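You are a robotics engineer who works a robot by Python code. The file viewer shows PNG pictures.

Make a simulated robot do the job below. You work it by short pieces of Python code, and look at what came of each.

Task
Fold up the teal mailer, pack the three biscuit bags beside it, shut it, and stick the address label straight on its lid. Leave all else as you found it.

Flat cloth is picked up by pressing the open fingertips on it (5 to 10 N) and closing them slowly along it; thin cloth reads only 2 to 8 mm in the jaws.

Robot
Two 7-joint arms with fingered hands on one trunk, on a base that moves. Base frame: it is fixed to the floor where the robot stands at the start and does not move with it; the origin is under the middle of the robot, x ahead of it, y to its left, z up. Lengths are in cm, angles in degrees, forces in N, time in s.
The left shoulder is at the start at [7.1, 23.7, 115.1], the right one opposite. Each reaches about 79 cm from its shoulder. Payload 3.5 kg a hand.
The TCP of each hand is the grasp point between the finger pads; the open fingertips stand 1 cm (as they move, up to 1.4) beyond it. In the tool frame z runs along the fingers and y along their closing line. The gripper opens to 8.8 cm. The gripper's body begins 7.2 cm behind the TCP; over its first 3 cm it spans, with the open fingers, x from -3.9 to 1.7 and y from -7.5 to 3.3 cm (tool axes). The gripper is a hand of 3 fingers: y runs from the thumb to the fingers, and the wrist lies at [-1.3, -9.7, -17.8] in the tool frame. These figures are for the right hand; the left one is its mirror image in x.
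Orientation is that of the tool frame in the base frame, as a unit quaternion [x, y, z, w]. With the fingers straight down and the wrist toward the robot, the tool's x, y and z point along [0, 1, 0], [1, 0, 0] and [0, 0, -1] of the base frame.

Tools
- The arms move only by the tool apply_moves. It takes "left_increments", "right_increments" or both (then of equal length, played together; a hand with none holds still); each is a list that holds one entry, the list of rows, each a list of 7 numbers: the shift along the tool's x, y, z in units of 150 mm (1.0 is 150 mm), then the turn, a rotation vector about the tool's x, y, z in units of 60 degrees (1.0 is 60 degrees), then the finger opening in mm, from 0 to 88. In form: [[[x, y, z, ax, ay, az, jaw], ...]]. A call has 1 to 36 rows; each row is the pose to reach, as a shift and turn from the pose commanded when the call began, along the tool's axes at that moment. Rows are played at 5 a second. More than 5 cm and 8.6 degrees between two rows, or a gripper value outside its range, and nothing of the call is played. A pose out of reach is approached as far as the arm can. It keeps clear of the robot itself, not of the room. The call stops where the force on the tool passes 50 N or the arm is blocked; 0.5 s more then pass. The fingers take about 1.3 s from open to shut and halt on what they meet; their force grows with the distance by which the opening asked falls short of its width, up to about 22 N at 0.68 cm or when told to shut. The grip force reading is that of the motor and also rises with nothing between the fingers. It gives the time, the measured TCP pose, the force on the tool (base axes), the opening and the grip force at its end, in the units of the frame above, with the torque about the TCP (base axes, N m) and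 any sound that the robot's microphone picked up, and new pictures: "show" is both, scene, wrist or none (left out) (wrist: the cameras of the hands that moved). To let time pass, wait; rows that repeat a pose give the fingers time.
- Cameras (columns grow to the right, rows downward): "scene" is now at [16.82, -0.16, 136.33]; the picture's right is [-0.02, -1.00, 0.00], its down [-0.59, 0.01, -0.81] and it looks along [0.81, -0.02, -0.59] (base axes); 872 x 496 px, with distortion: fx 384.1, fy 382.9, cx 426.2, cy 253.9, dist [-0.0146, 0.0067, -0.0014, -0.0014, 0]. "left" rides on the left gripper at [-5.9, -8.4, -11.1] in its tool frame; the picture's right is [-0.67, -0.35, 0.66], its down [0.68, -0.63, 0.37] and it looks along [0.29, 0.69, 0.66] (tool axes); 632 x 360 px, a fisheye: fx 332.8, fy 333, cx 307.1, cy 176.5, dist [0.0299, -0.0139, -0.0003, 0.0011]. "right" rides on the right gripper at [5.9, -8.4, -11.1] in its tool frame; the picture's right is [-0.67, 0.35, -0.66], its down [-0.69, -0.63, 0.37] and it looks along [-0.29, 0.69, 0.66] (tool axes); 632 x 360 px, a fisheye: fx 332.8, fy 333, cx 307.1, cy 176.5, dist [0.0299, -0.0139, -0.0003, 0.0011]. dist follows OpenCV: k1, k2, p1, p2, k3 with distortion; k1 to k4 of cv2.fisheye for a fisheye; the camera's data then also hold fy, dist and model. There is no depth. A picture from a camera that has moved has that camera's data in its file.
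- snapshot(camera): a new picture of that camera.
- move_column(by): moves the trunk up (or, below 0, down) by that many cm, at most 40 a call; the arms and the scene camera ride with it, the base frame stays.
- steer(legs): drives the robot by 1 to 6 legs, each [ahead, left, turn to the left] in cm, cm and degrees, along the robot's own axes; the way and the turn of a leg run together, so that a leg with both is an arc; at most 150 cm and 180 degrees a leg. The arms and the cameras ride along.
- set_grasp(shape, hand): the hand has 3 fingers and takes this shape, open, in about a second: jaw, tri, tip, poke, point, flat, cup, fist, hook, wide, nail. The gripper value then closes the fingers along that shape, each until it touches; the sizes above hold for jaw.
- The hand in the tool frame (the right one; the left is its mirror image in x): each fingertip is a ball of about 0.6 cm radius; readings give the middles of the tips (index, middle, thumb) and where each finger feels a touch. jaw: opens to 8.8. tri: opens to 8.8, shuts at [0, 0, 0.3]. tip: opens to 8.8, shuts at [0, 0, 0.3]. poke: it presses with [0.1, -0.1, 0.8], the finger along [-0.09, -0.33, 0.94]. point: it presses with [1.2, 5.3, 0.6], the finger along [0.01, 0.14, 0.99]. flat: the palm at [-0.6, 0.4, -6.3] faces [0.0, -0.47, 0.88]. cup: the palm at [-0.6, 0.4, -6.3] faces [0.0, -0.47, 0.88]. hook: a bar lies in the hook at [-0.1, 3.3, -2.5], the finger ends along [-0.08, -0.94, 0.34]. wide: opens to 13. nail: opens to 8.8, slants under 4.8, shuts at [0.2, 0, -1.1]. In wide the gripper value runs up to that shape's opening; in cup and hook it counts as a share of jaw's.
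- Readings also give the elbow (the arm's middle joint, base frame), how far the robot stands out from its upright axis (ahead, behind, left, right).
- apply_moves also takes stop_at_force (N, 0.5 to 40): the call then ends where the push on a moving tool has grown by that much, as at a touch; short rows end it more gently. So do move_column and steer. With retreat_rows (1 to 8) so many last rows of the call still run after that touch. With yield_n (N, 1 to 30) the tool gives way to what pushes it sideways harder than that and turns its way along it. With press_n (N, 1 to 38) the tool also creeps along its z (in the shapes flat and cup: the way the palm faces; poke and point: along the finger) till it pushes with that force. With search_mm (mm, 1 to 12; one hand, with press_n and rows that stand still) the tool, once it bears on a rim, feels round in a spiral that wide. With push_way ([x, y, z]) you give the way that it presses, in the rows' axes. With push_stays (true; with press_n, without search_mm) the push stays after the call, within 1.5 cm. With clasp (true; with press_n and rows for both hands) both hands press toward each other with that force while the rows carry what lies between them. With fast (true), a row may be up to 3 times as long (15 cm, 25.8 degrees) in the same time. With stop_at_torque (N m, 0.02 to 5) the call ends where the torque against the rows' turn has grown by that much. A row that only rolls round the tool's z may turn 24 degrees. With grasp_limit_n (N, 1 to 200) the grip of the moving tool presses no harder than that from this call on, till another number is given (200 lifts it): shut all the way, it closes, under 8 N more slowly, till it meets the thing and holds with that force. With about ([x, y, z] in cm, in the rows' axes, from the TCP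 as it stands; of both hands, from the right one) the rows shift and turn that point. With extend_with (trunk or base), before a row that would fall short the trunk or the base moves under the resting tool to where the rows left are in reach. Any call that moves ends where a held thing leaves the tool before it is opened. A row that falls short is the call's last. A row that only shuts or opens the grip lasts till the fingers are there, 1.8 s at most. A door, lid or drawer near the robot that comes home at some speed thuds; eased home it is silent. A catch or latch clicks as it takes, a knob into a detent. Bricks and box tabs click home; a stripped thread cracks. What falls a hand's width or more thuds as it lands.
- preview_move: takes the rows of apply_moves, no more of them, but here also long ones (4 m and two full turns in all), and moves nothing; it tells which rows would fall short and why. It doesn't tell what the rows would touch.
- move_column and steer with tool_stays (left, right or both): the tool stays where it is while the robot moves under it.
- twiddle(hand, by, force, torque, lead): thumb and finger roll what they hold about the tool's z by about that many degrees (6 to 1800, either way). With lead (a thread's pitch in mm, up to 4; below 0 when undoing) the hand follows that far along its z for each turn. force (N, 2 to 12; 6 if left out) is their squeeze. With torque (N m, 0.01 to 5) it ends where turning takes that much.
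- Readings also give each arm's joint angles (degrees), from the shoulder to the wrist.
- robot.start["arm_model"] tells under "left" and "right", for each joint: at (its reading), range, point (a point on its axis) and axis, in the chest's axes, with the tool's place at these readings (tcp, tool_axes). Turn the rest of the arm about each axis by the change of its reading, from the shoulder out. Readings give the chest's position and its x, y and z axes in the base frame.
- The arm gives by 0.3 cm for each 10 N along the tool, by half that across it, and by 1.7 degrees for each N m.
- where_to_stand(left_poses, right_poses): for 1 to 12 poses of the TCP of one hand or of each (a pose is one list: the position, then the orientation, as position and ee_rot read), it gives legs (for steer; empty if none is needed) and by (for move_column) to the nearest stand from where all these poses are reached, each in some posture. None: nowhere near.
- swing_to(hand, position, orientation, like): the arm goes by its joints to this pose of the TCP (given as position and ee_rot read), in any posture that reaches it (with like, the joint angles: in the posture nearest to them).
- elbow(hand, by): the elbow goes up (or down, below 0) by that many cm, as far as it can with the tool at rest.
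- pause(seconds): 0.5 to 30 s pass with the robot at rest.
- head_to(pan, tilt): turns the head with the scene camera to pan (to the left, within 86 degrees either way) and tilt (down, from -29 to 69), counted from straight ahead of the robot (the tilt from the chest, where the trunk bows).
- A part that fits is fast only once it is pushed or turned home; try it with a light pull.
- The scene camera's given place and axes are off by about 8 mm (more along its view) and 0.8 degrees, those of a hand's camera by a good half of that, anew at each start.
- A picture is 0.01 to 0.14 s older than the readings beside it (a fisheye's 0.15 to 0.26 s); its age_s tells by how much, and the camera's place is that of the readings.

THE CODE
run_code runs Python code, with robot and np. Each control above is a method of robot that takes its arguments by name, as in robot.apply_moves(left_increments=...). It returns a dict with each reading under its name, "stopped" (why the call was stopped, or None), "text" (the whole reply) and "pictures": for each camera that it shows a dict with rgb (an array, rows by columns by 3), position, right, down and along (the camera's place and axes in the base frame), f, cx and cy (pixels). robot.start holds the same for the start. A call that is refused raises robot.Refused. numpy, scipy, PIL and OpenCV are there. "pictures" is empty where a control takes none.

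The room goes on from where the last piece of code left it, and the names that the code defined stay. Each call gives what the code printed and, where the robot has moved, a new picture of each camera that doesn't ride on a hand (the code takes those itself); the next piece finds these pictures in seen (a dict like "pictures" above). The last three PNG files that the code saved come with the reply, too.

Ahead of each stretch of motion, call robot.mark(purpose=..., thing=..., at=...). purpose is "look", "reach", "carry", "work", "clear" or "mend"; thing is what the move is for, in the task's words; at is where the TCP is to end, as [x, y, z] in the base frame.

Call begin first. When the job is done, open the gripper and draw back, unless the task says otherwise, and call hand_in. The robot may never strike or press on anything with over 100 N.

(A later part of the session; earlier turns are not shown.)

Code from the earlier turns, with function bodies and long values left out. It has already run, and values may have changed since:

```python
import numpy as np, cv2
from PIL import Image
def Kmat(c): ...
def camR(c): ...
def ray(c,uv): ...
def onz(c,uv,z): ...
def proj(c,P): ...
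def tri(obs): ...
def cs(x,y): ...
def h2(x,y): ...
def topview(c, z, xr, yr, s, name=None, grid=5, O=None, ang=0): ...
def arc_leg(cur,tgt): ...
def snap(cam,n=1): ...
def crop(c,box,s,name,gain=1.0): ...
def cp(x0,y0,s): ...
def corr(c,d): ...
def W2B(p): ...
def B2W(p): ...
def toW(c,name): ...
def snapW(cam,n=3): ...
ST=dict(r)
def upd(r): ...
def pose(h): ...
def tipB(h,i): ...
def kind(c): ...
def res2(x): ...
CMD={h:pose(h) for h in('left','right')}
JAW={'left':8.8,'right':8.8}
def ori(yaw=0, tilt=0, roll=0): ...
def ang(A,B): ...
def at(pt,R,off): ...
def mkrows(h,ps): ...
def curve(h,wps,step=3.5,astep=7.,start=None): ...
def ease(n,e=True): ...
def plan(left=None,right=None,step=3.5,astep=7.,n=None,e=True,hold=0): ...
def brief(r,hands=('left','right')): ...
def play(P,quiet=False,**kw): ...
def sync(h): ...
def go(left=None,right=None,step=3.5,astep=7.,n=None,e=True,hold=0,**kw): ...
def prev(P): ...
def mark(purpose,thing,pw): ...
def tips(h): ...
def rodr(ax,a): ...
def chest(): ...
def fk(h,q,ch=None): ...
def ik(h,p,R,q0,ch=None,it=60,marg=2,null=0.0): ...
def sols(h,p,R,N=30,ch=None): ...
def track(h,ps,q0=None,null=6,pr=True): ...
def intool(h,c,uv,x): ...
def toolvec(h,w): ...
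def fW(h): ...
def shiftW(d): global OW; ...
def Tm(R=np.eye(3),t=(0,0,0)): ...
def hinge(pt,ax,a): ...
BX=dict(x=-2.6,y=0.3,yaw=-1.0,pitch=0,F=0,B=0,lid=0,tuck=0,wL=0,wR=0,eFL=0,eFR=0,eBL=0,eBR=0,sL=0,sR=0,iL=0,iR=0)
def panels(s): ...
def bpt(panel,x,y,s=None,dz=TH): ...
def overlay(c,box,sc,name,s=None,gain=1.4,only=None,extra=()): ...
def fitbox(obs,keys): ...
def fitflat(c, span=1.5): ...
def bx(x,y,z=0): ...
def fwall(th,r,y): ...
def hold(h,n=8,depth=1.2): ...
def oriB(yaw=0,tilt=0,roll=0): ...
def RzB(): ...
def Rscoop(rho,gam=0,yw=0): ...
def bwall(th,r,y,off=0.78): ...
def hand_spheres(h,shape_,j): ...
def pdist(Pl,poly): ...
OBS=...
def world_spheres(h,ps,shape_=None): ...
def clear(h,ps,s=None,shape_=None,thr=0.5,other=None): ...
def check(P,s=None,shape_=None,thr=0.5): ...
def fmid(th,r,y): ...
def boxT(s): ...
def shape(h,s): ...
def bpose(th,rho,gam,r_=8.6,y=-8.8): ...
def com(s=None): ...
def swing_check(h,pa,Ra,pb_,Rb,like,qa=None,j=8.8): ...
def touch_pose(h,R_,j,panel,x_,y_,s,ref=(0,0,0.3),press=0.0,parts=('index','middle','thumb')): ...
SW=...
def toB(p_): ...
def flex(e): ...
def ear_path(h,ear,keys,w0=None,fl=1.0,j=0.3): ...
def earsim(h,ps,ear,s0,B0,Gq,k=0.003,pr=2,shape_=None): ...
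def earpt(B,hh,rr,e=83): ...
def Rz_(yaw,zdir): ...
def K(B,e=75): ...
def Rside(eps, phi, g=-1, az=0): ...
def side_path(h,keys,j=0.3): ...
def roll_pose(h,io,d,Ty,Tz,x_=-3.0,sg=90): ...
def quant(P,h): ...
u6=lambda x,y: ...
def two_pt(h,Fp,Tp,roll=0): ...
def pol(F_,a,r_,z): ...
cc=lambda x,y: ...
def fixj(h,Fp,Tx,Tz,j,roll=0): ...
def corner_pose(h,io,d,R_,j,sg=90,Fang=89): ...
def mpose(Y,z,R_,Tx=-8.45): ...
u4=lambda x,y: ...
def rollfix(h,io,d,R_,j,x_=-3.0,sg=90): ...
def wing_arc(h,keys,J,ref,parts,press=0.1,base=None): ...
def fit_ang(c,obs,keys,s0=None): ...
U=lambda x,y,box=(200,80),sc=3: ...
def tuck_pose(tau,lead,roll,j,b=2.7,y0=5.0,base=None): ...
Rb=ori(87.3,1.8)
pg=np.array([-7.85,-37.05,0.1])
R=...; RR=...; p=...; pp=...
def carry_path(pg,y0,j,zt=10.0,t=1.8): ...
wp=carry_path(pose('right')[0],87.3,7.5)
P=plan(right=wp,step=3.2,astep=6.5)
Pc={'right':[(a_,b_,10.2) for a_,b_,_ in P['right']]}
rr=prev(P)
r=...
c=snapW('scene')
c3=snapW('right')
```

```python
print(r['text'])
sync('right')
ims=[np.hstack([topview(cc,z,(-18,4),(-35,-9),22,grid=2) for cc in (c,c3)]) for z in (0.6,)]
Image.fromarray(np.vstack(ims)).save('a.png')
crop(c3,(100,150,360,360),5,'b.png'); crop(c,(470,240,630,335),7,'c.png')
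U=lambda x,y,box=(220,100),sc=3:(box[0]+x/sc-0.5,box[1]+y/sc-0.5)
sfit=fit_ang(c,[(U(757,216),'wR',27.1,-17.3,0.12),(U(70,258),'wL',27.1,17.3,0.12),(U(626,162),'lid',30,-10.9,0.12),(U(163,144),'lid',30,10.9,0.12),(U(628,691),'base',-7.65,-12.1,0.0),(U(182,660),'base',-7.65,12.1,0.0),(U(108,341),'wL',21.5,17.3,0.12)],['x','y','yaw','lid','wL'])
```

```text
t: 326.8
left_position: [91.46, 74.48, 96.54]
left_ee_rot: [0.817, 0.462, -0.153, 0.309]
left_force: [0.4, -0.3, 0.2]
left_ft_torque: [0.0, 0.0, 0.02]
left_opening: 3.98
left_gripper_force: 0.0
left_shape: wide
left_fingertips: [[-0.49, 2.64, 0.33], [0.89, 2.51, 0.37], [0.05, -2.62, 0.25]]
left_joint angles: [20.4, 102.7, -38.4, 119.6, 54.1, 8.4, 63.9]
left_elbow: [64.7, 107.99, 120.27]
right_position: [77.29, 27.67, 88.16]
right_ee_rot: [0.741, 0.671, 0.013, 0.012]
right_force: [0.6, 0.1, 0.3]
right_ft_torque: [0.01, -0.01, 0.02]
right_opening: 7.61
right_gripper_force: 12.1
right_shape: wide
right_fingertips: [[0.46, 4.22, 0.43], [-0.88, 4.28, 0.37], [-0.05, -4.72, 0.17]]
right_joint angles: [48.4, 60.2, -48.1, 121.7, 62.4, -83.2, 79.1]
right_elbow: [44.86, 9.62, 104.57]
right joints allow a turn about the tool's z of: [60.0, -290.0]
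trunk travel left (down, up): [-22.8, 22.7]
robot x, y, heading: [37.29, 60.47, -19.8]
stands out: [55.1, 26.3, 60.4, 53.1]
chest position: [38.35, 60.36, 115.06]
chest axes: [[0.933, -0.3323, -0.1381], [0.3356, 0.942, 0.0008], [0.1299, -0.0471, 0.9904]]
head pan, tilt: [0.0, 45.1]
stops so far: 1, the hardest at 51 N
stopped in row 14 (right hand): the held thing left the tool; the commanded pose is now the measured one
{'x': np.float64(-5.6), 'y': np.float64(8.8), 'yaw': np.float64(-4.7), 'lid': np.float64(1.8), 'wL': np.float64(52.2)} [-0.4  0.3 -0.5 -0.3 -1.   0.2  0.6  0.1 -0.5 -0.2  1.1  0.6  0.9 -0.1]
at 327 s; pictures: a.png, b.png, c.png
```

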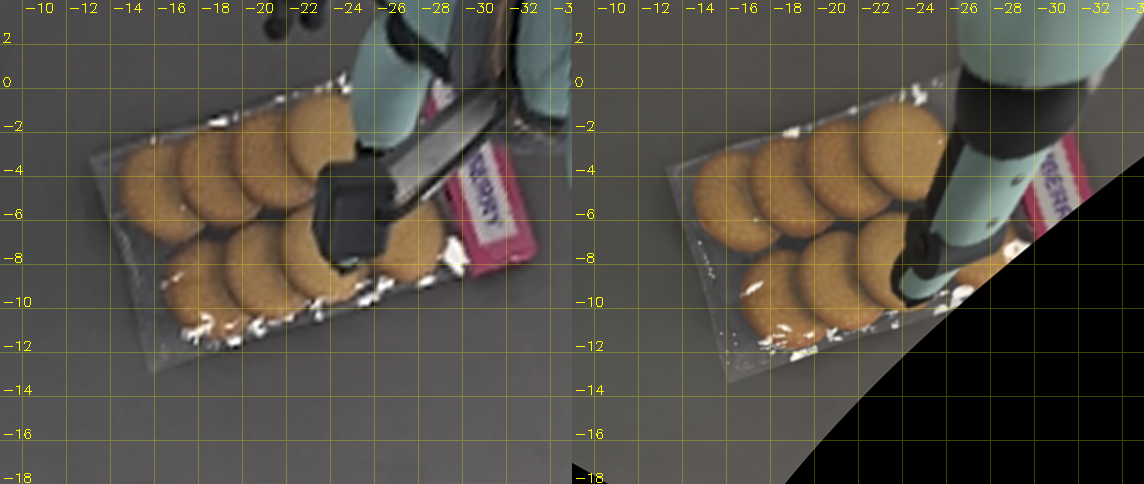

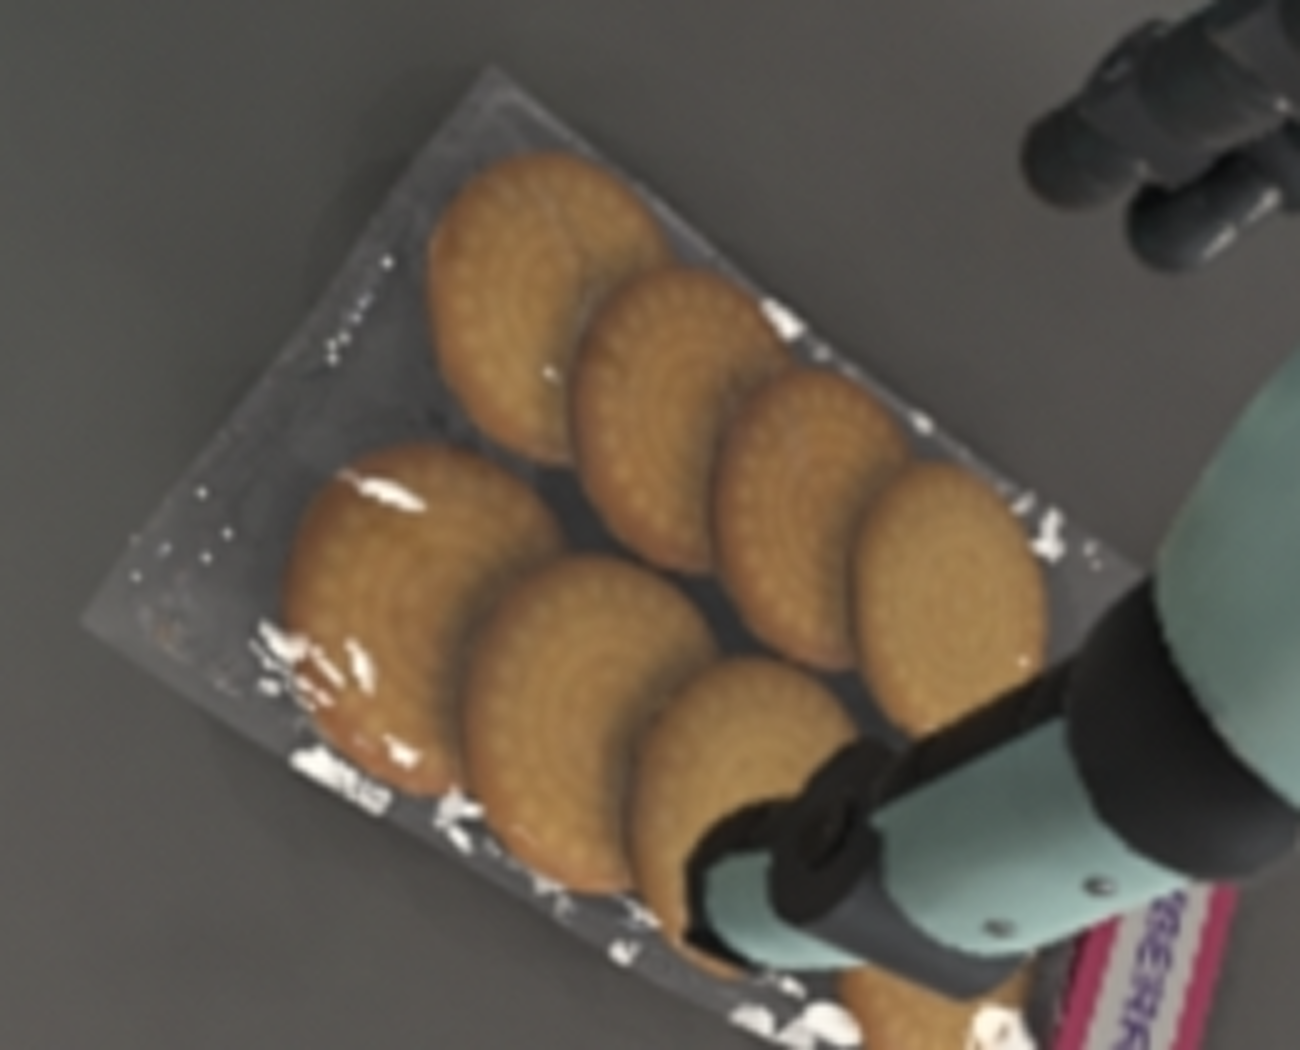

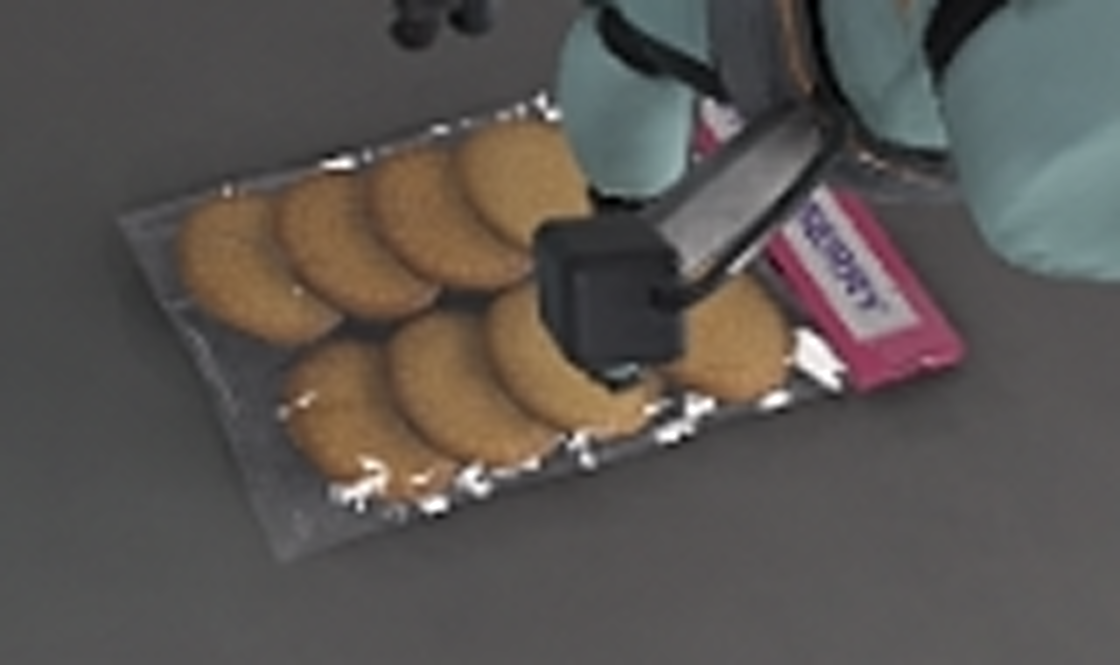

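```python
BX.update({k:float(sfit[k]) for k in ('x','y','yaw','lid','wL')})
for k in ('straw',): OBS.pop(k,None)
Rb=ori(15.7,1.3,-2.5); pg=np.array([-6.15,-22.25,0.0])
mark('mend','strawberry biscuit bag',pg+[0,0,0.3])
r=go(right=[(pg+[-0.6,0.4,5.5],Rb,11.0),(pg+[0,0,1.7],Rb,11.0)],step=2.2)
c3=snapW('right'); topview(c3,0.6,(-16,2),(-31,-11),36,'a.png',grid=2)
print(tips('right').round(2))
```

```text
t 328.4 stopped: None
  right W [ -6.24 -22.11   1.7 ] err [-0.09  0.14  0.  ] 0.3 F [-0.3 -0.2  0. ] T [ 0.03  0.03 -0.01] open 10.92 grip 0.1 q [43, 55, -52, 108, 51, -69, 66]
   right joints allow a turn about the tool's z of : [120.0, -270.0]
   stops so far : 1, the hardest at 51 N
[[ -0.51 -19.95   2.12]
 [ -0.17 -21.33   2.21]
 [-12.23 -23.77   2.09]]
at 328 s; pictures: scene, a.png
```

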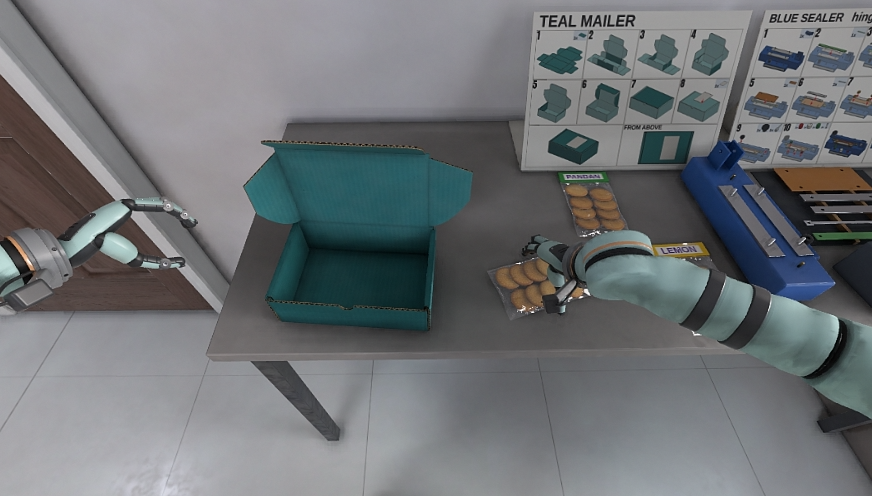

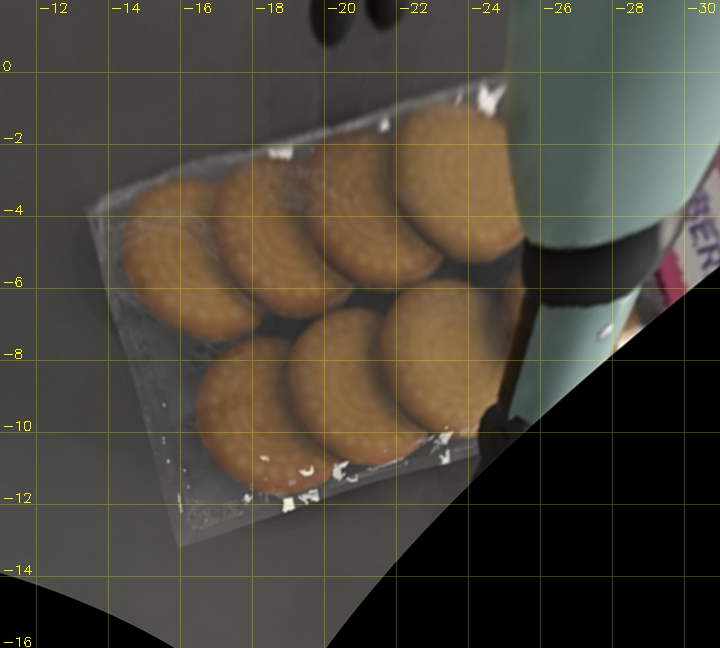

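```python
mark('mend','strawberry biscuit bag',pg+[0,0,0.2])
r=go(right=[(pg+[0,0,-0.4],Rb,11.0)],step=0.45,e=False,stop_at_force=3.0)
print(tips('right').round(2))
p,R=CMD['right']; p=np.array([pg[0],pg[1],pose('right')[0][2]+0.12])
r=play({'right':[(p,Rb,7.5)]*2},grasp_limit_n=14)
pp,RR=pose('right'); print(((tips('right')-pp)@RR).round(2)); print(tips('right').round(2))
H=[snapW('right')]
r=go(right=[(p+[0,0,1.2],Rb,7.5)],step=0.5)
pp,RR=pose('right'); print(((tips('right')-pp)@RR).round(2)); print(tips('right').round(2))
H.append(snapW('right'))
r=robot.pause(seconds=2.5); upd(r); print(r.get('right_touch'),r['right_opening'],r['right_gripper_force'],r.get('right_mean force'),r['right_fingertips'])
H.append(snapW('right'))
Image.fromarray(np.hstack([cv2.resize(h['rgb'][60:360,50:400],None,fx=1.5,fy=1.5,interpolation=cv2.INTER_CUBIC) for h in H])).save('a.png')
g=[cv2.cvtColor(h['rgb'],cv2.COLOR_RGB2GRAY) for h in H]
Image.fromarray(cv2.resize(np.dstack([g[1],g[2],g[2]])[60:360,50:400],None,fx=3,fy=3,interpolation=cv2.INTER_CUBIC)).save('b.png')
```

```text
t 330.0 stopped: stopped in row 5 (right hand): the force on the tool changed by as much as was asked; the commanded pose now lies on the row's line, as far along as the tool got
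  right W [ -6.18 -22.19   0.18] err [-0.03  0.06  0.58] 0.3 F [-0.1 -0.3  1.3] T [-0.    0.06  0.01] open 10.99 grip 0.0 q [42, 54, -52, 106, 48, -67, 65]
   right_touch : [None, None, [0.0, -6.21, -0.03]]
   right joints allow a turn about the tool's z of : [120.0, -270.0]
   stops so far : 1, the hardest at 51 N
   stopped in row 5 (right hand) : the force on the tool changed by as much as was asked; the commanded pose now lies on the row's line, as far along as the tool got
[[ -0.45 -20.03   0.6 ]
 [ -0.05 -21.4    0.63]
 [-12.18 -23.83   0.57]]
t 330.9 stopped: None
  right W [ -6.02 -22.22   0.49] err [0.13 0.03 0.19] 0.7 F [-0.3 -0.2  8.2] T [ 0.01  0.01 -0.01] open 9.03 grip 5.3 q [41, 54, -52, 107, 48, -67, 66]
   right_touch : [[0.54, 4.86, -0.12], [-0.86, 5.16, 0.25], [-0.02, -5.44, -0.39]]
   right joints allow a turn about the tool's z of : [120.0, -270.0]
   stops so far : 1, the hardest at 51 N
[[ 0.46  5.42 -0.1 ]
 [-0.94  5.47  0.12]
 [-0.04 -5.95 -0.28]]
[[ -0.93 -20.31   0.75]
 [ -0.5  -21.65   0.6 ]
 [-11.75 -23.85   0.57]]
t 332.1 stopped: None
  right W [ -6.17 -22.19   1.54] err [-0.02  0.06  0.04] 0.6 F [0.4 0.  2.4] T [ 0.09 -0.19 -0.02] open 9.2 grip 5.3 q [42, 55, -51, 108, 49, -68, 66]
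   right_touch : [[0.45, 4.86, 0.42], [-0.87, 5.05, 0.49], [0.07, -4.76, -0.07]]
   right joints allow a turn about the tool's z of : [120.0, -270.0]
   stops so far : 1, the hardest at 51 N
[[ 0.49  5.11  0.16]
 [-0.87  5.26  0.01]
 [ 0.05 -5.21  0.12]]
[[ -1.38 -20.34   1.52]
 [ -0.87 -21.61   1.74]
 [-11.19 -23.55   1.25]]
[[0.49, 4.84, 0.45], [-0.94, 4.92, 0.48], [-0.09, -4.72, 0.06]] 9.01 4.6 [0.77, 0.39, 3.45] [[0.49, 5.11, 0.16], [-0.88, 5.28, 0.1], [0.05, -5.21, 0.12]]
at 335 s; pictures: scene, a.png, b.png
```

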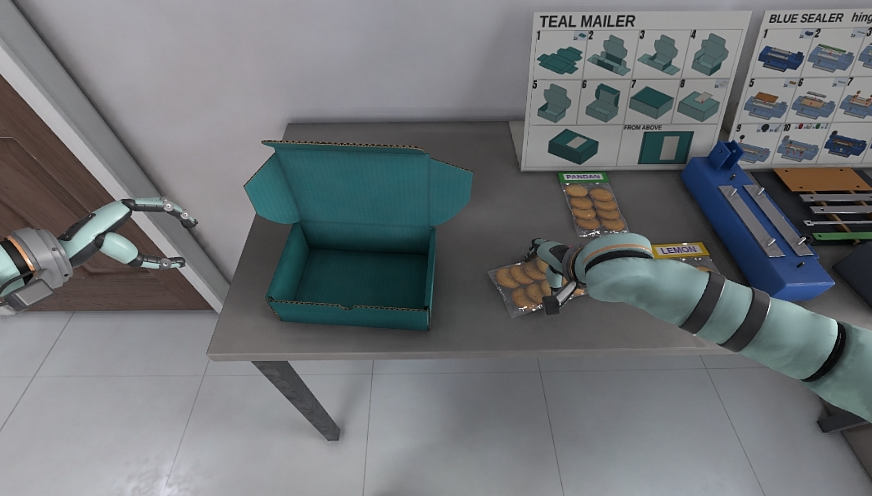

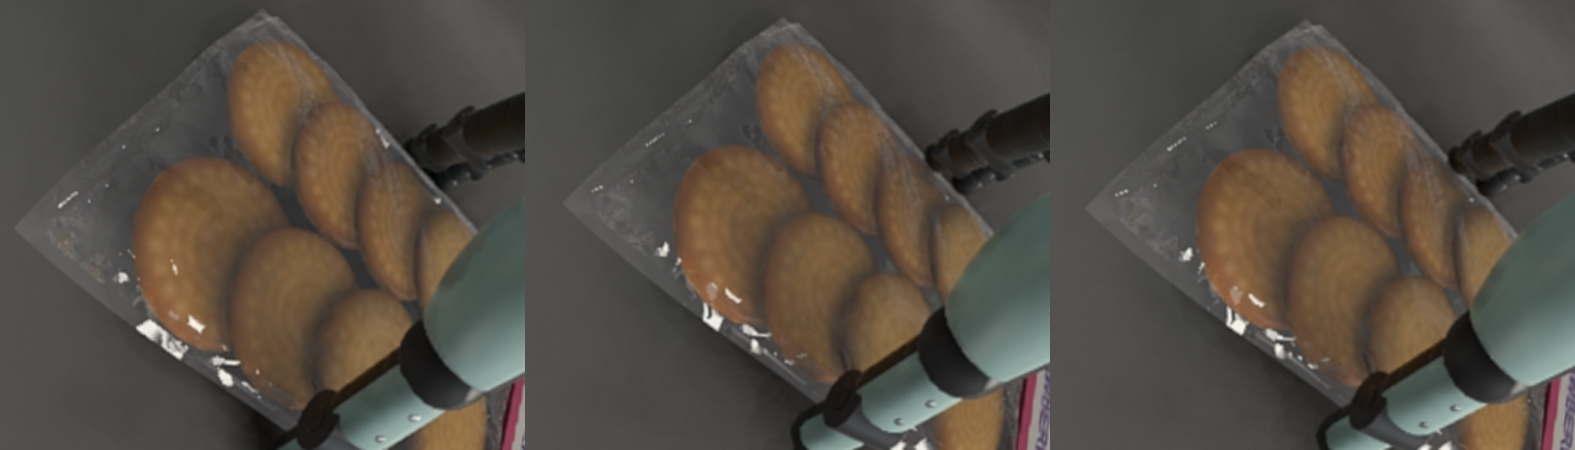

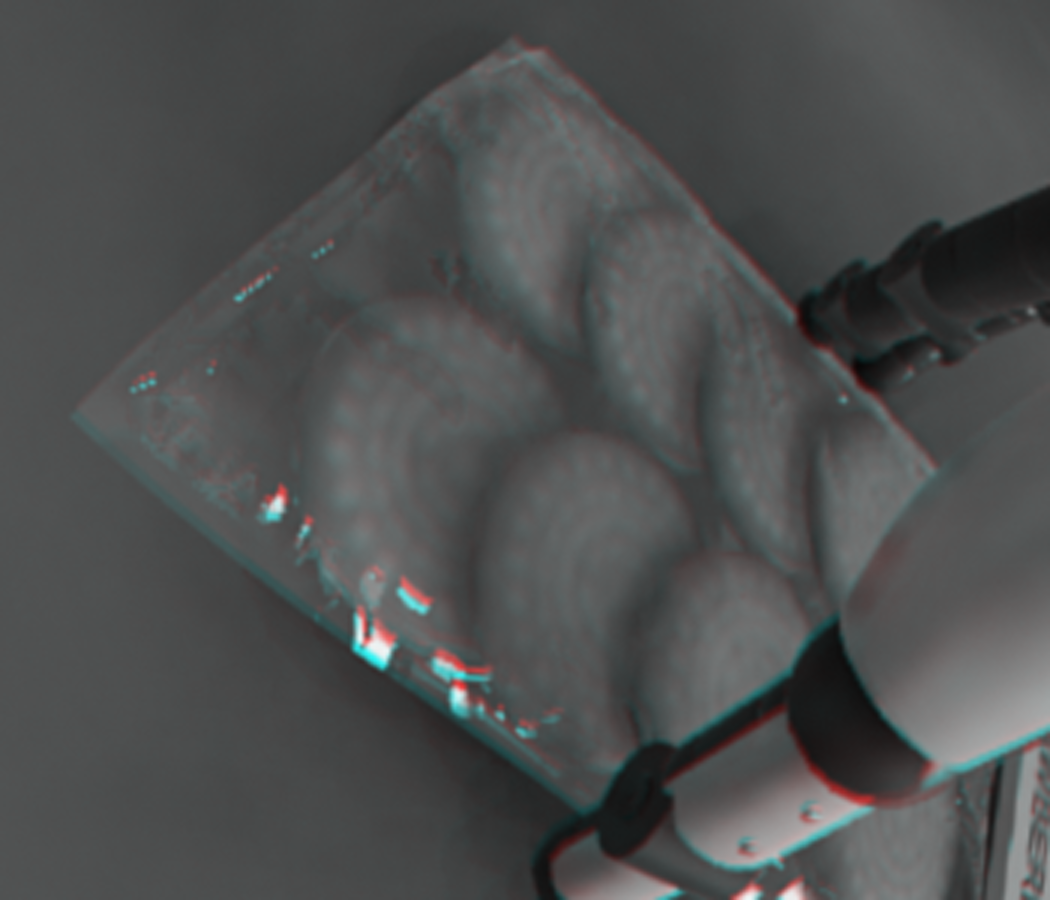

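```python
sync('right'); p,R=CMD['right']
pg=np.array([pose('right')[0][0],pose('right')[0][1],0])+0.38*np.array([np.cos(np.radians(15.7)),np.sin(np.radians(15.7)),0])
mark('mend','strawberry biscuit bag',pg+[0,0,0.3])
r=play({'right':[(pg+[0,0,1.3],Rb,10.9)]*2},quiet=True)
r=go(right=[(pg+[0,0,-0.4],Rb,10.9)],step=0.45,e=False,stop_at_force=2.5)
print(tips('right').round(2))
def tinfo(r):
    pp,RR=pose('right'); print(' tool tips',((tips('right')-pp)@RR).round(2).tolist(),'z',tips('right')[:,2].round(2))
if tips('right')[:,2].max()<0.8:
    p,R=CMD['right']
    r=play({'right':[(p,R,7.5)]*3},grasp_limit_n=6,press_n=2.5); tinfo(r)
H=[snapW('right')]; crop(H[0],(0,0,632,360),2,'a.png')
```

```text
t 337.0 stopped: stopped in row 4 (right hand): the force on the tool changed by as much as was asked; the commanded pose now lies on the row's line, as far along as the tool got
  right W [ -5.74 -22.1    0.13] err [ 0.07 -0.01  0.53] 0.4 F [ 0.3 -0.1  0.8] T [-0.02  0.    0.03] open 10.99 grip 0.1 q [42, 54, -52, 105, 49, -67, 64]
   right_touch : [None, [-0.54, 6.39, 0.31], [-0.02, -6.14, 0.11]]
   right joints allow a turn about the tool's z of : [120.0, -270.0]
   stops so far : 1, the hardest at 51 N
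   stopped in row 4 (right hand) : the force on the tool changed by as much as was asked; the commanded pose now lies on the row's line, as far along as the tool got
[[ -0.07 -19.99   0.6 ]
 [  0.38 -21.28   0.6 ]
 [-11.66 -23.73   0.55]]
t 338.1 stopped: None
  right W [ -5.71 -21.99   0.49] err [0.02 0.11 0.36] 0.1 F [-0.5  0.2  4.3] T [ 0.06 -0.11  0.02] open 9.29 grip 5.9 q [42, 54, -52, 106, 50, -67, 65]
   left_mean force : [-0.01, -0.34, -0.2]
   right_mean force : [-0.05, -0.1, 5.95]
   right_touch : [[0.44, 5.23, -0.08], [-0.94, 5.3, 0.04], [0.05, -5.19, -0.27]]
   right joints allow a turn about the tool's z of : [120.0, -270.0]
   stops so far : 1, the hardest at 51 N
 tool tips [[0.49, 5.65, -0.06], [-1.01, 5.74, -0.04], [-0.02, -5.71, -0.18]] z [0.62 0.67 0.57]
at 338 s; pictures: scene, a.png
```

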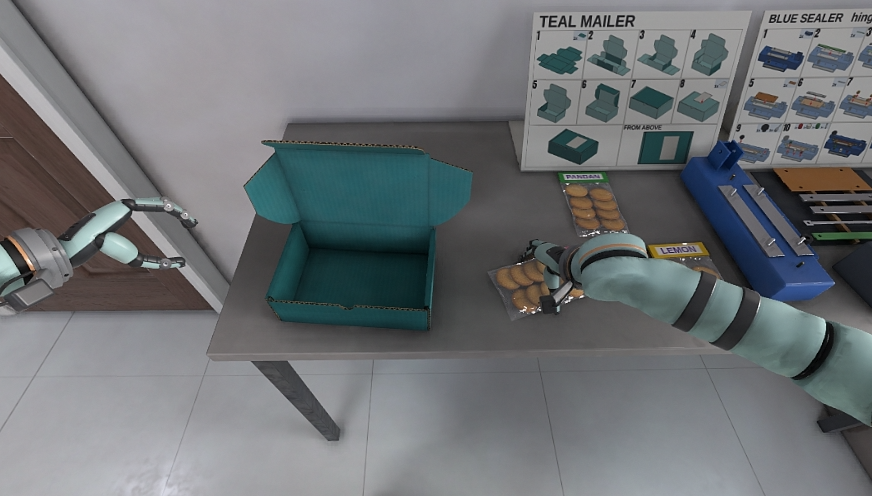

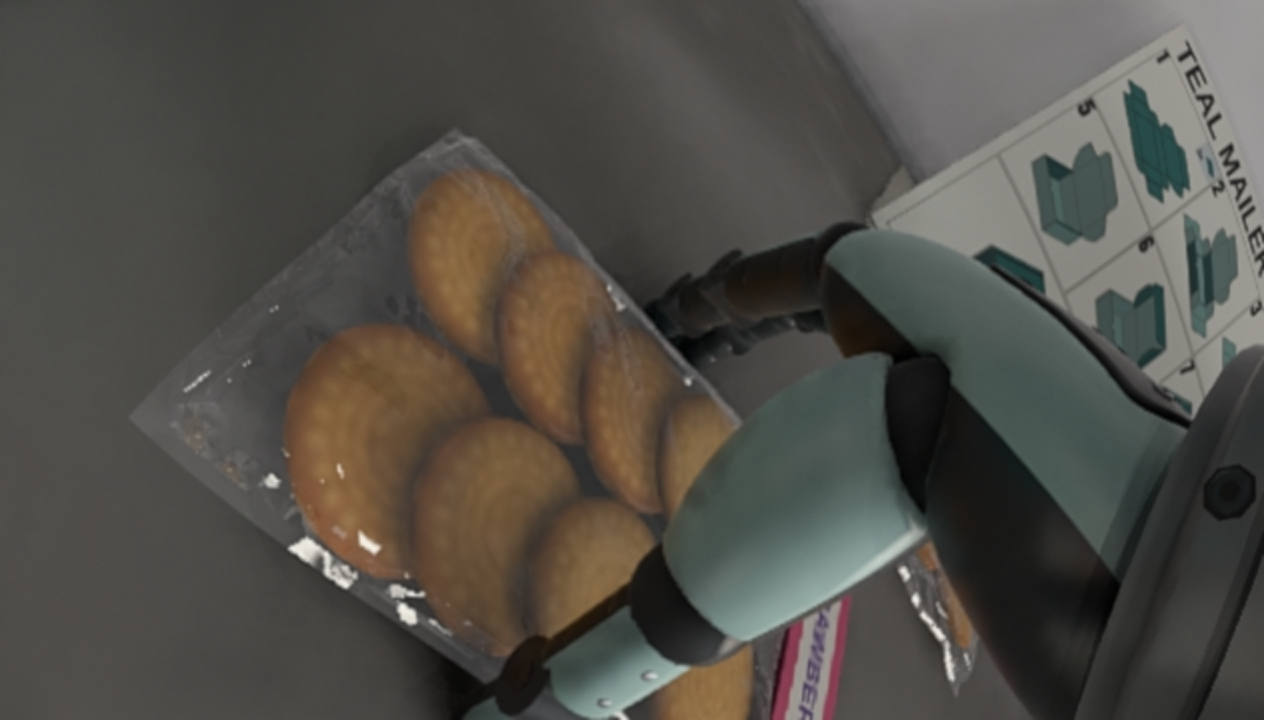

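```python
p,R=CMD['right']; mark('mend','strawberry biscuit bag',p+[0,0,1.1])
r=play({'right':[(p+[0,0,z],R,7.5) for z in (0.15,0.3,0.6,1.1)]}); tinfo(r)
H.append(snapW('right'))
if not r['stopped']:
    for i in range(2):
        r=robot.pause(seconds=1.5); upd(r); print(r['t'],r.get('right_touch'),r['right_opening'],r['right_gripper_force'],r.get('right_mean force')); tinfo(r)
        H.append(snapW('right'))
g=[cv2.cvtColor(h['rgb'],cv2.COLOR_RGB2GRAY) for h in H]
Image.fromarray(cv2.resize(np.dstack([g[0],g[1],g[1]])[50:360,50:420],None,fx=3,fy=3,interpolation=cv2.INTER_CUBIC)).save('a.png')
Image.fromarray(cv2.resize(np.dstack([g[1],g[-1],g[-1]])[50:360,50:420],None,fx=3,fy=3,interpolation=cv2.INTER_CUBIC)).save('b.png')
```

```text
t 339.3 stopped: None
  right W [ -5.82 -22.04   1.55] err [-0.12 -0.05  0.09] 0.1 F [-0.5 -0.3 -0.4] T [ 0.03 -0.02 -0.01] open 9.25 grip 5.8 q [43, 54, -51, 107, 51, -69, 65]
   right_touch : [[0.5, 5.12, 0.03], [-1.01, 5.26, -0.03], [0.0, -5.13, -0.19]]
   right joints allow a turn about the tool's z of : [120.0, -270.0]
   stops so far : 1, the hardest at 51 N
 tool tips [[0.52, 5.43, -0.01], [-1.01, 5.74, -0.04], [-0.02, -5.71, -0.18]] z [1.62 1.72 1.64]
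340.8 [[0.48, 5.16, 0.0], [-0.93, 5.24, -0.06], [0.12, -5.17, -0.08]] 9.2 6.3 [-0.15, -0.05, -0.21]
 tool tips [[0.52, 5.43, -0.01], [-1.03, 5.6, -0.06], [-0.01, -5.77, -0.18]] z [1.59 1.71 1.61]
342.3 [[0.48, 5.18, -0.08], [-0.92, 5.14, 0.01], [0.03, -5.18, -0.28]] 9.48 6.3 [-0.07, 0.1, -0.16]
 tool tips [[0.45, 5.55, -0.07], [-0.92, 5.74, -0.0], [-0.01, -5.65, -0.23]] z [1.66 1.65 1.66]
at 342 s; pictures: scene, a.png, b.png
```

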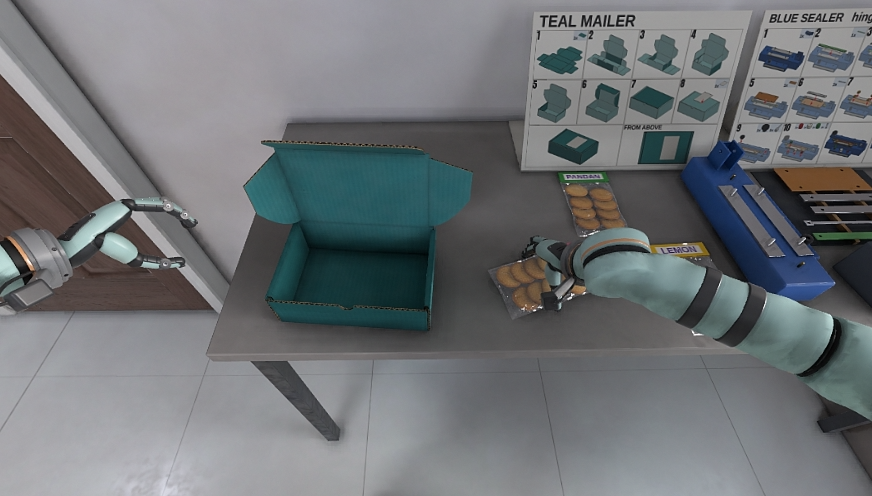

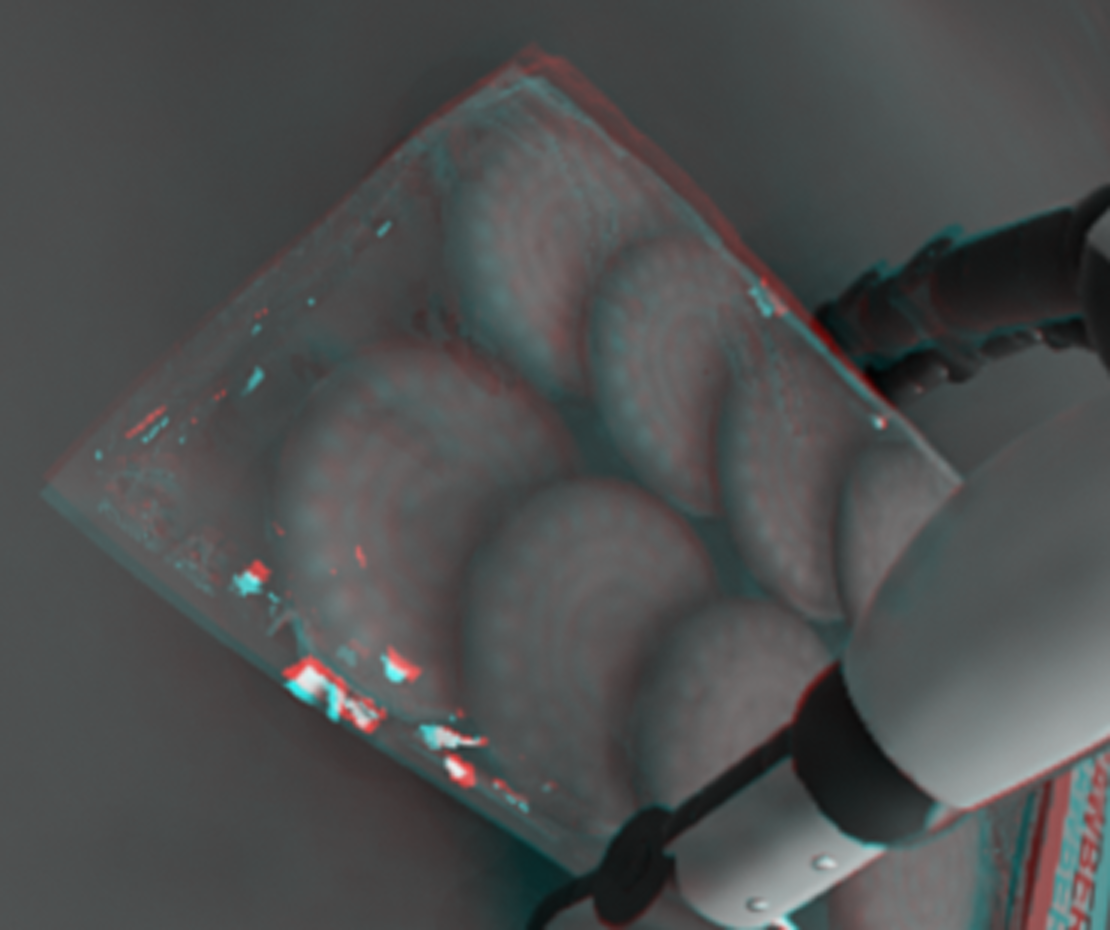

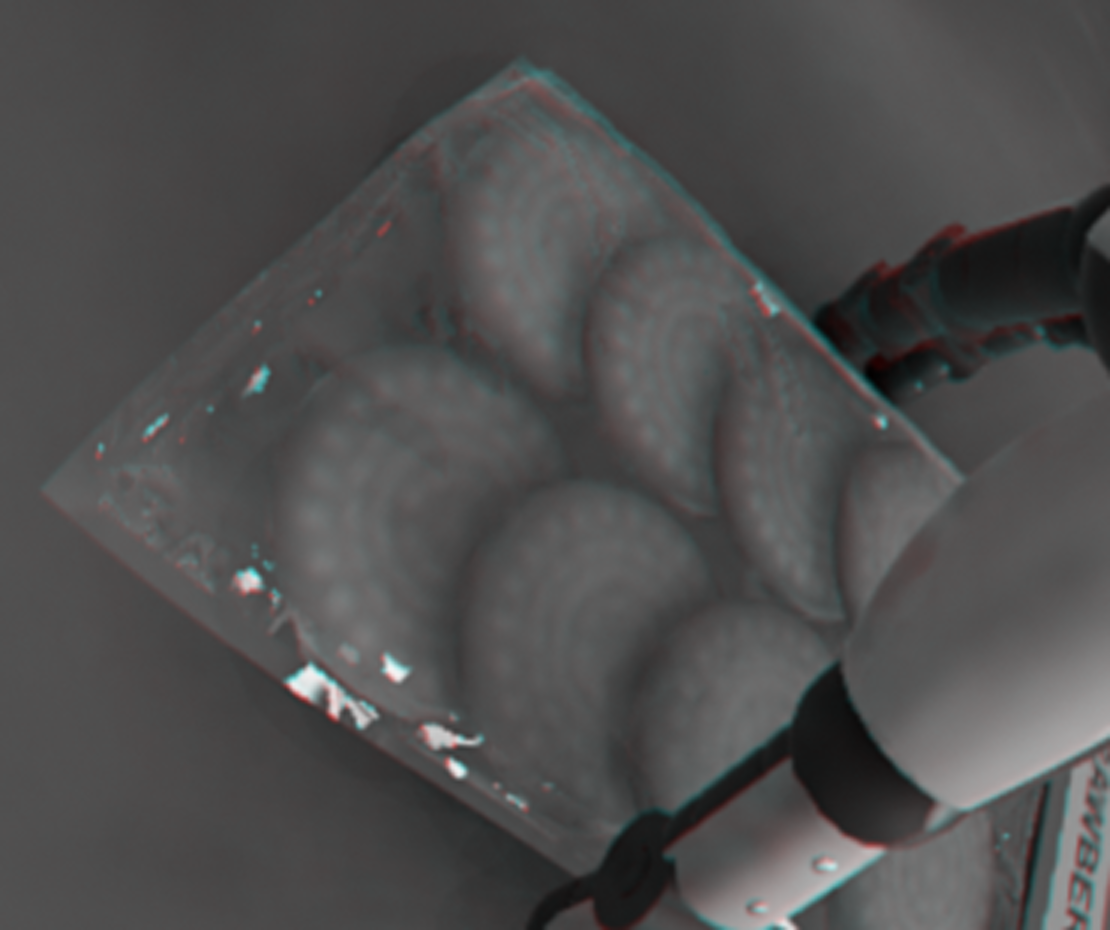

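```python
p,R=CMD['right']; y1=BX['yaw']; j=7.5
Rp=oriB(0,1.3,-2.5)
wp=[(np.array([-6.8,-21.0,5.5]),ori(11,1.3,-2.5),j),(np.array([-7.9,-14.5,9.3]),ori(3,1.3,-2.5),j),(bx(-0.9,-9,9.9),oriB(1,1.3,-2.5),j),(bx(-0.45,-0.6,9.5),Rp,j),(bx(-0.25,1.2,7.0),Rp,j),(bx(-0.2,1.2,1.7),Rp,j)]
P=plan(right=wp,step=2.6,astep=5); Pc={'right':[(a_,b_,10.2) for a_,b_,_ in P['right']]}; check(Pc,thr=1.0); rr=prev(P); track('right',P['right'])
def bagclear(P,dz=-0.6):
    T,G=panels(BX); out={}
    pts=np.array([[x_,y_,z_] for x_ in np.linspace(-10.5,7.8,13) for y_ in (-5.25,0,5.25) for z_ in (0.55,-0.8)])
    for i,(p_,R_,_) in enumerate(P['right']):
        C=p_+pts@R_.T
        for k in G:
            if k=='base': continue
            d=pdist((C-T[k][:3,3])@T[k][:3,:3],G[k]).min()
            if d<1.3: out[k]=min(out.get(k,(9,0)),(round(float(d),1),i))
    print('bag near',out)
bagclear(P); print(len(P['right']))
```

```text
right 18 rows; near: {}
every row is in reach
right fingertips at the last pose, as now bent (base frame): [[95.1, 53.2, 79.8], [94.6, 51.9, 79.8], [84.5, 57.3, 79.7]]
right maxerr 0.0 qend [ 71.  -2. -69.  63.  49. -99. 113.] min [  43.   -2.  -69.   63.   49. -123.   68.] max [ 73.  55. -49. 117.  63. -71. 118.] elbow [-26. -16.  23.]
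bag near {'sR': (1.1, 6), 'pR': (1.1, 6), 'iR': (1.2, 6)}
18
at 342 s; pictures: scene
```

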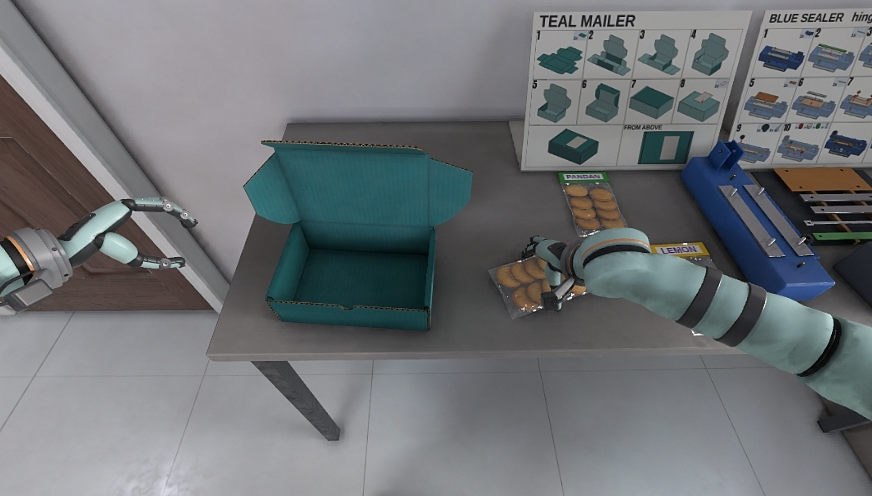

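```python
wp[0]=(np.array([-6.8,-21.3,6.0]),wp[0][1],j); wp[1]=(np.array([-7.9,-15.0,9.9]),wp[1][1],j); wp[2]=(bx(-0.9,-9,10.2),wp[2][1],j)
P=plan(right=wp,step=2.5,astep=5); bagclear(P)
mark('carry','strawberry biscuit bag',bx(-0.2,1.2,0.75))
r=play(P); tinfo(r)
if not r['stopped']:
    r=go(right=[(bx(-0.2,1.2,0.55),Rp,j)],step=0.5,e=False,stop_at_force=1.5); tinfo(r)
    print([toB(t).round(2) for t in tips('right')])
c=snapW('scene'); overlay(c,(220,100,520,360),3,'a.png',BX)
c3=snapW('right'); overlay(c3,(0,0,632,360),2,'b.png',BX)
```

```text
bag near {}
t 347.3 stopped: None
  right W [-5.94  9.81  1.77] err [-0.26 -0.18  0.07] 0.1 F [0.8 0.8 0. ] T [0.02 0.02 0.02] open 9.5 grip 6.0 q [70, -1, -68, 66, 49, -101, 114]
   right_touch : [[0.43, 5.08, 0.21], [-0.88, 5.17, 0.06], [0.04, -5.13, -0.2]]
   right joints allow a turn about the tool's z of : [30.0, -110.0]
   stops so far : 1, the hardest at 51 N
 tool tips [[0.47, 5.48, 0.0], [-0.89, 5.61, 0.11], [-0.01, -5.65, -0.23]] z [1.88 1.83 1.87]
t 348.5 stopped: stopped in row 3 (right hand): the force on the tool changed by as much as was asked; the commanded pose now lies on the row's line, as far along as the tool got
  right W [-5.86  9.89  1.33] err [-0.18 -0.1   0.78] 0.6 F [-1.2 -0.4  4.1] T [ 0.01 -0.2   0.02] open 9.24 grip 5.2 q [69, -1, -68, 65, 48, -100, 114]
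   right_touch : [[0.53, 5.17, 0.28], [-0.89, 5.27, 0.4], [0.09, -4.94, -0.1]]
   right joints allow a turn about the tool's z of : [30.0, -110.0]
   stops so far : 1, the hardest at 51 N
   stopped in row 3 (right hand) : the force on the tool changed by as much as was asked; the commanded pose now lies on the row's line, as far along as the tool got
 tool tips [[0.48, 5.39, -0.04], [-0.89, 5.61, 0.11], [0.05, -5.47, -0.15]] z [1.52 1.43 1.31]
[array([5.02, 1.57, 1.52]), array([5.24, 0.19, 1.43]), array([-5.84,  1.14,  1.31])]
at 348 s; pictures: scene, a.png, b.png
```

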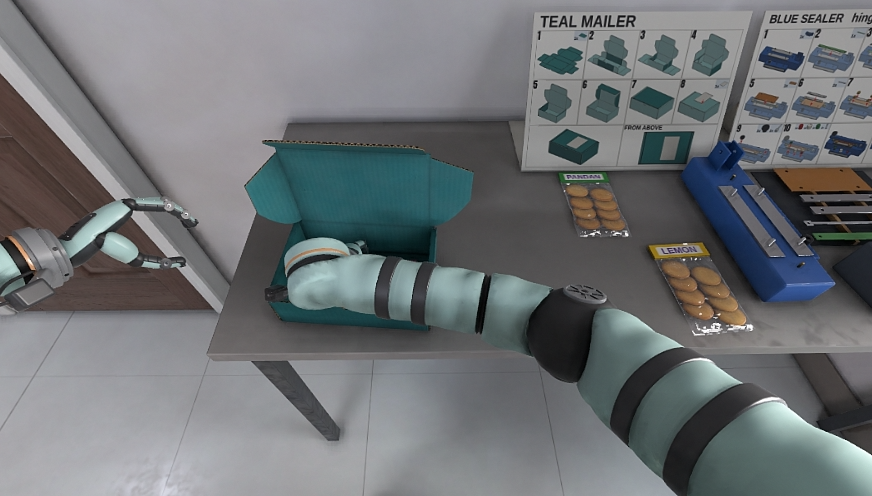

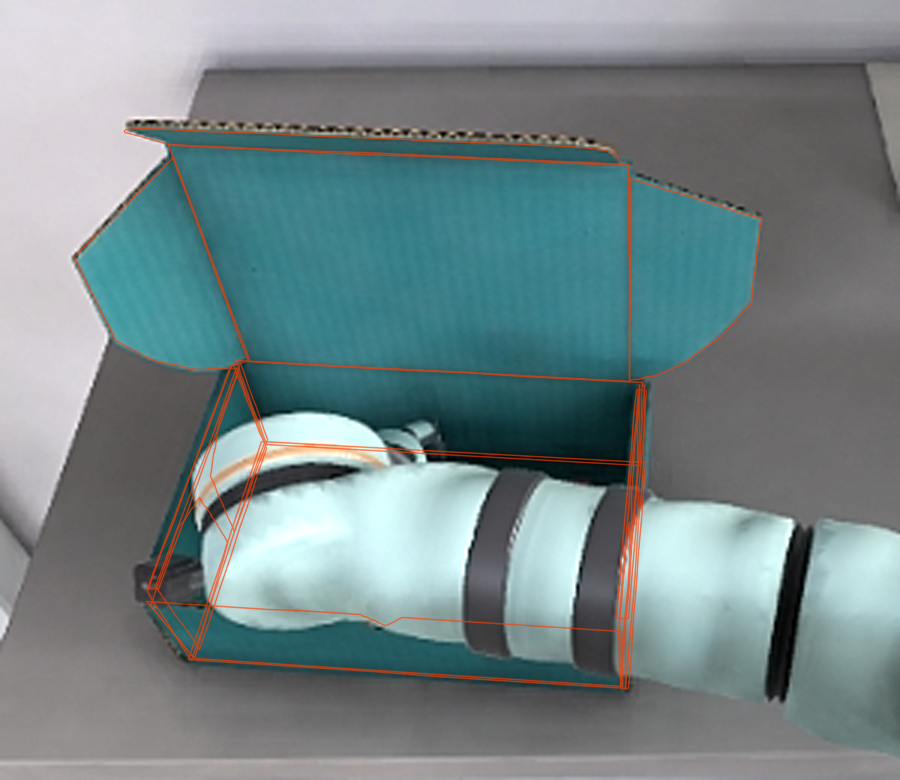

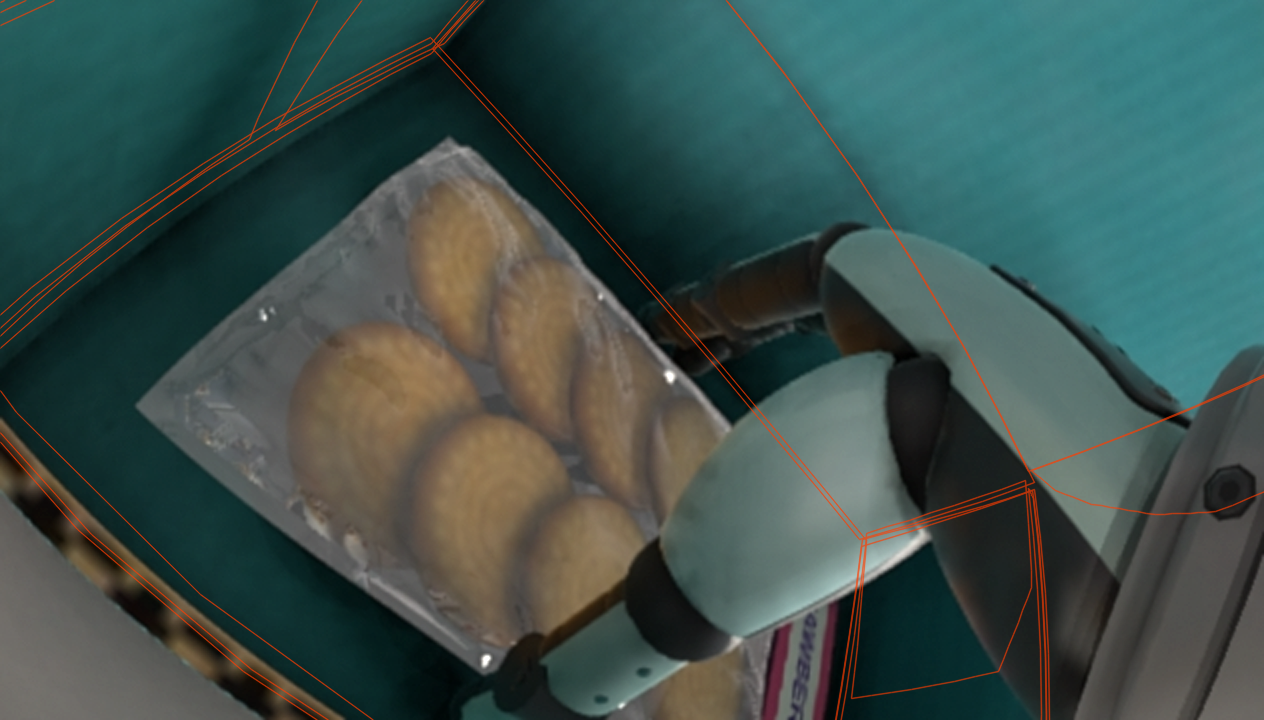

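```python
print(onz(SW,(520+968/4-.4,150+603/4-.4),0), [onz(SW,(520+1060/4-.4,150+540/4-.4),z).round(1) for z in (4,5,6)])
OBS['sealer']=((-10.5,-76,0),(24,-58.5,7.5)); OBS.pop('lemon',None)
p,R=CMD['right']; J=11.0
pl=np.array([-8.3,-49.3,0.0]); Rl=ori(92,1.3,-2.5)
mark('clear','strawberry biscuit bag',bx(-0.3,1.0,9.5))
r=play({'right':[(p+[0,0,0.1],R,10.9),(p+[0,0,0.25],R,10.9)]},quiet=True); JAW['right']=10.9
wp=[(bx(-0.25,1.2,5.5),Rp,10.9),(bx(-0.6,-1.5,9.8),Rp,10.9),(np.array([-8.0,-8,10.5]),ori(10,1.3,-2.5),10.9),(np.array([-8.3,-30,9.0]),ori(58,1.3,-2.5),10.9),(pl+[0,2.5,5.2],ori(88,1.3,-2.5),10.9),(pl+[0,0,2.1],Rl,10.9)]
P=plan(right=wp,step=4.2,astep=8); check(P,thr=0.8); rr=prev(P)
if 'every row is in reach' in rr['text']:
    mark('reach','lemon biscuit bag',wp[-1][0])
    r=play(P); print(tips('right').round(2))
c=snapW('scene'); overlay(c,(220,100,520,360),3,'a.png',BX)
c3=snapW('right'); topview(c3,0.6,(-19,2),(-59,-39),36,'b.png',grid=2)
```

```text
[-9.62670325e+00 -5.93439315e+01 -7.10542736e-15] [array([ -9.1, -60.7,   4. ]), array([ -9.7, -59.5,   5. ]), array([-10.3, -58.4,   6. ])]
right 18 rows; near: {}
every row is in reach
right fingertips at the last pose, as now bent (base frame): [[69.3, 5.6, 80.6], [70.7, 5.5, 80.8], [66.3, -5.8, 80.6]]
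t 353.6 stopped: None
  right W [ -7.95 -49.49   2.46] err [ 0.35 -0.19  0.36] 0.5 F [ 0.1  0.3 -0.4] T [0.02 0.01 0.02] open 10.45 grip 0.1 q [49, 59, -35, 37, 144, -112, -79]
   right joints allow a turn about the tool's z of : [70.0, -10.0]
   stops so far : 1, the hardest at 51 N
[[ -8.67 -43.5    2.85]
 [ -7.27 -43.26   2.86]
 [ -7.73 -55.61   2.81]]
at 354 s; pictures: scene, a.png, b.png
```

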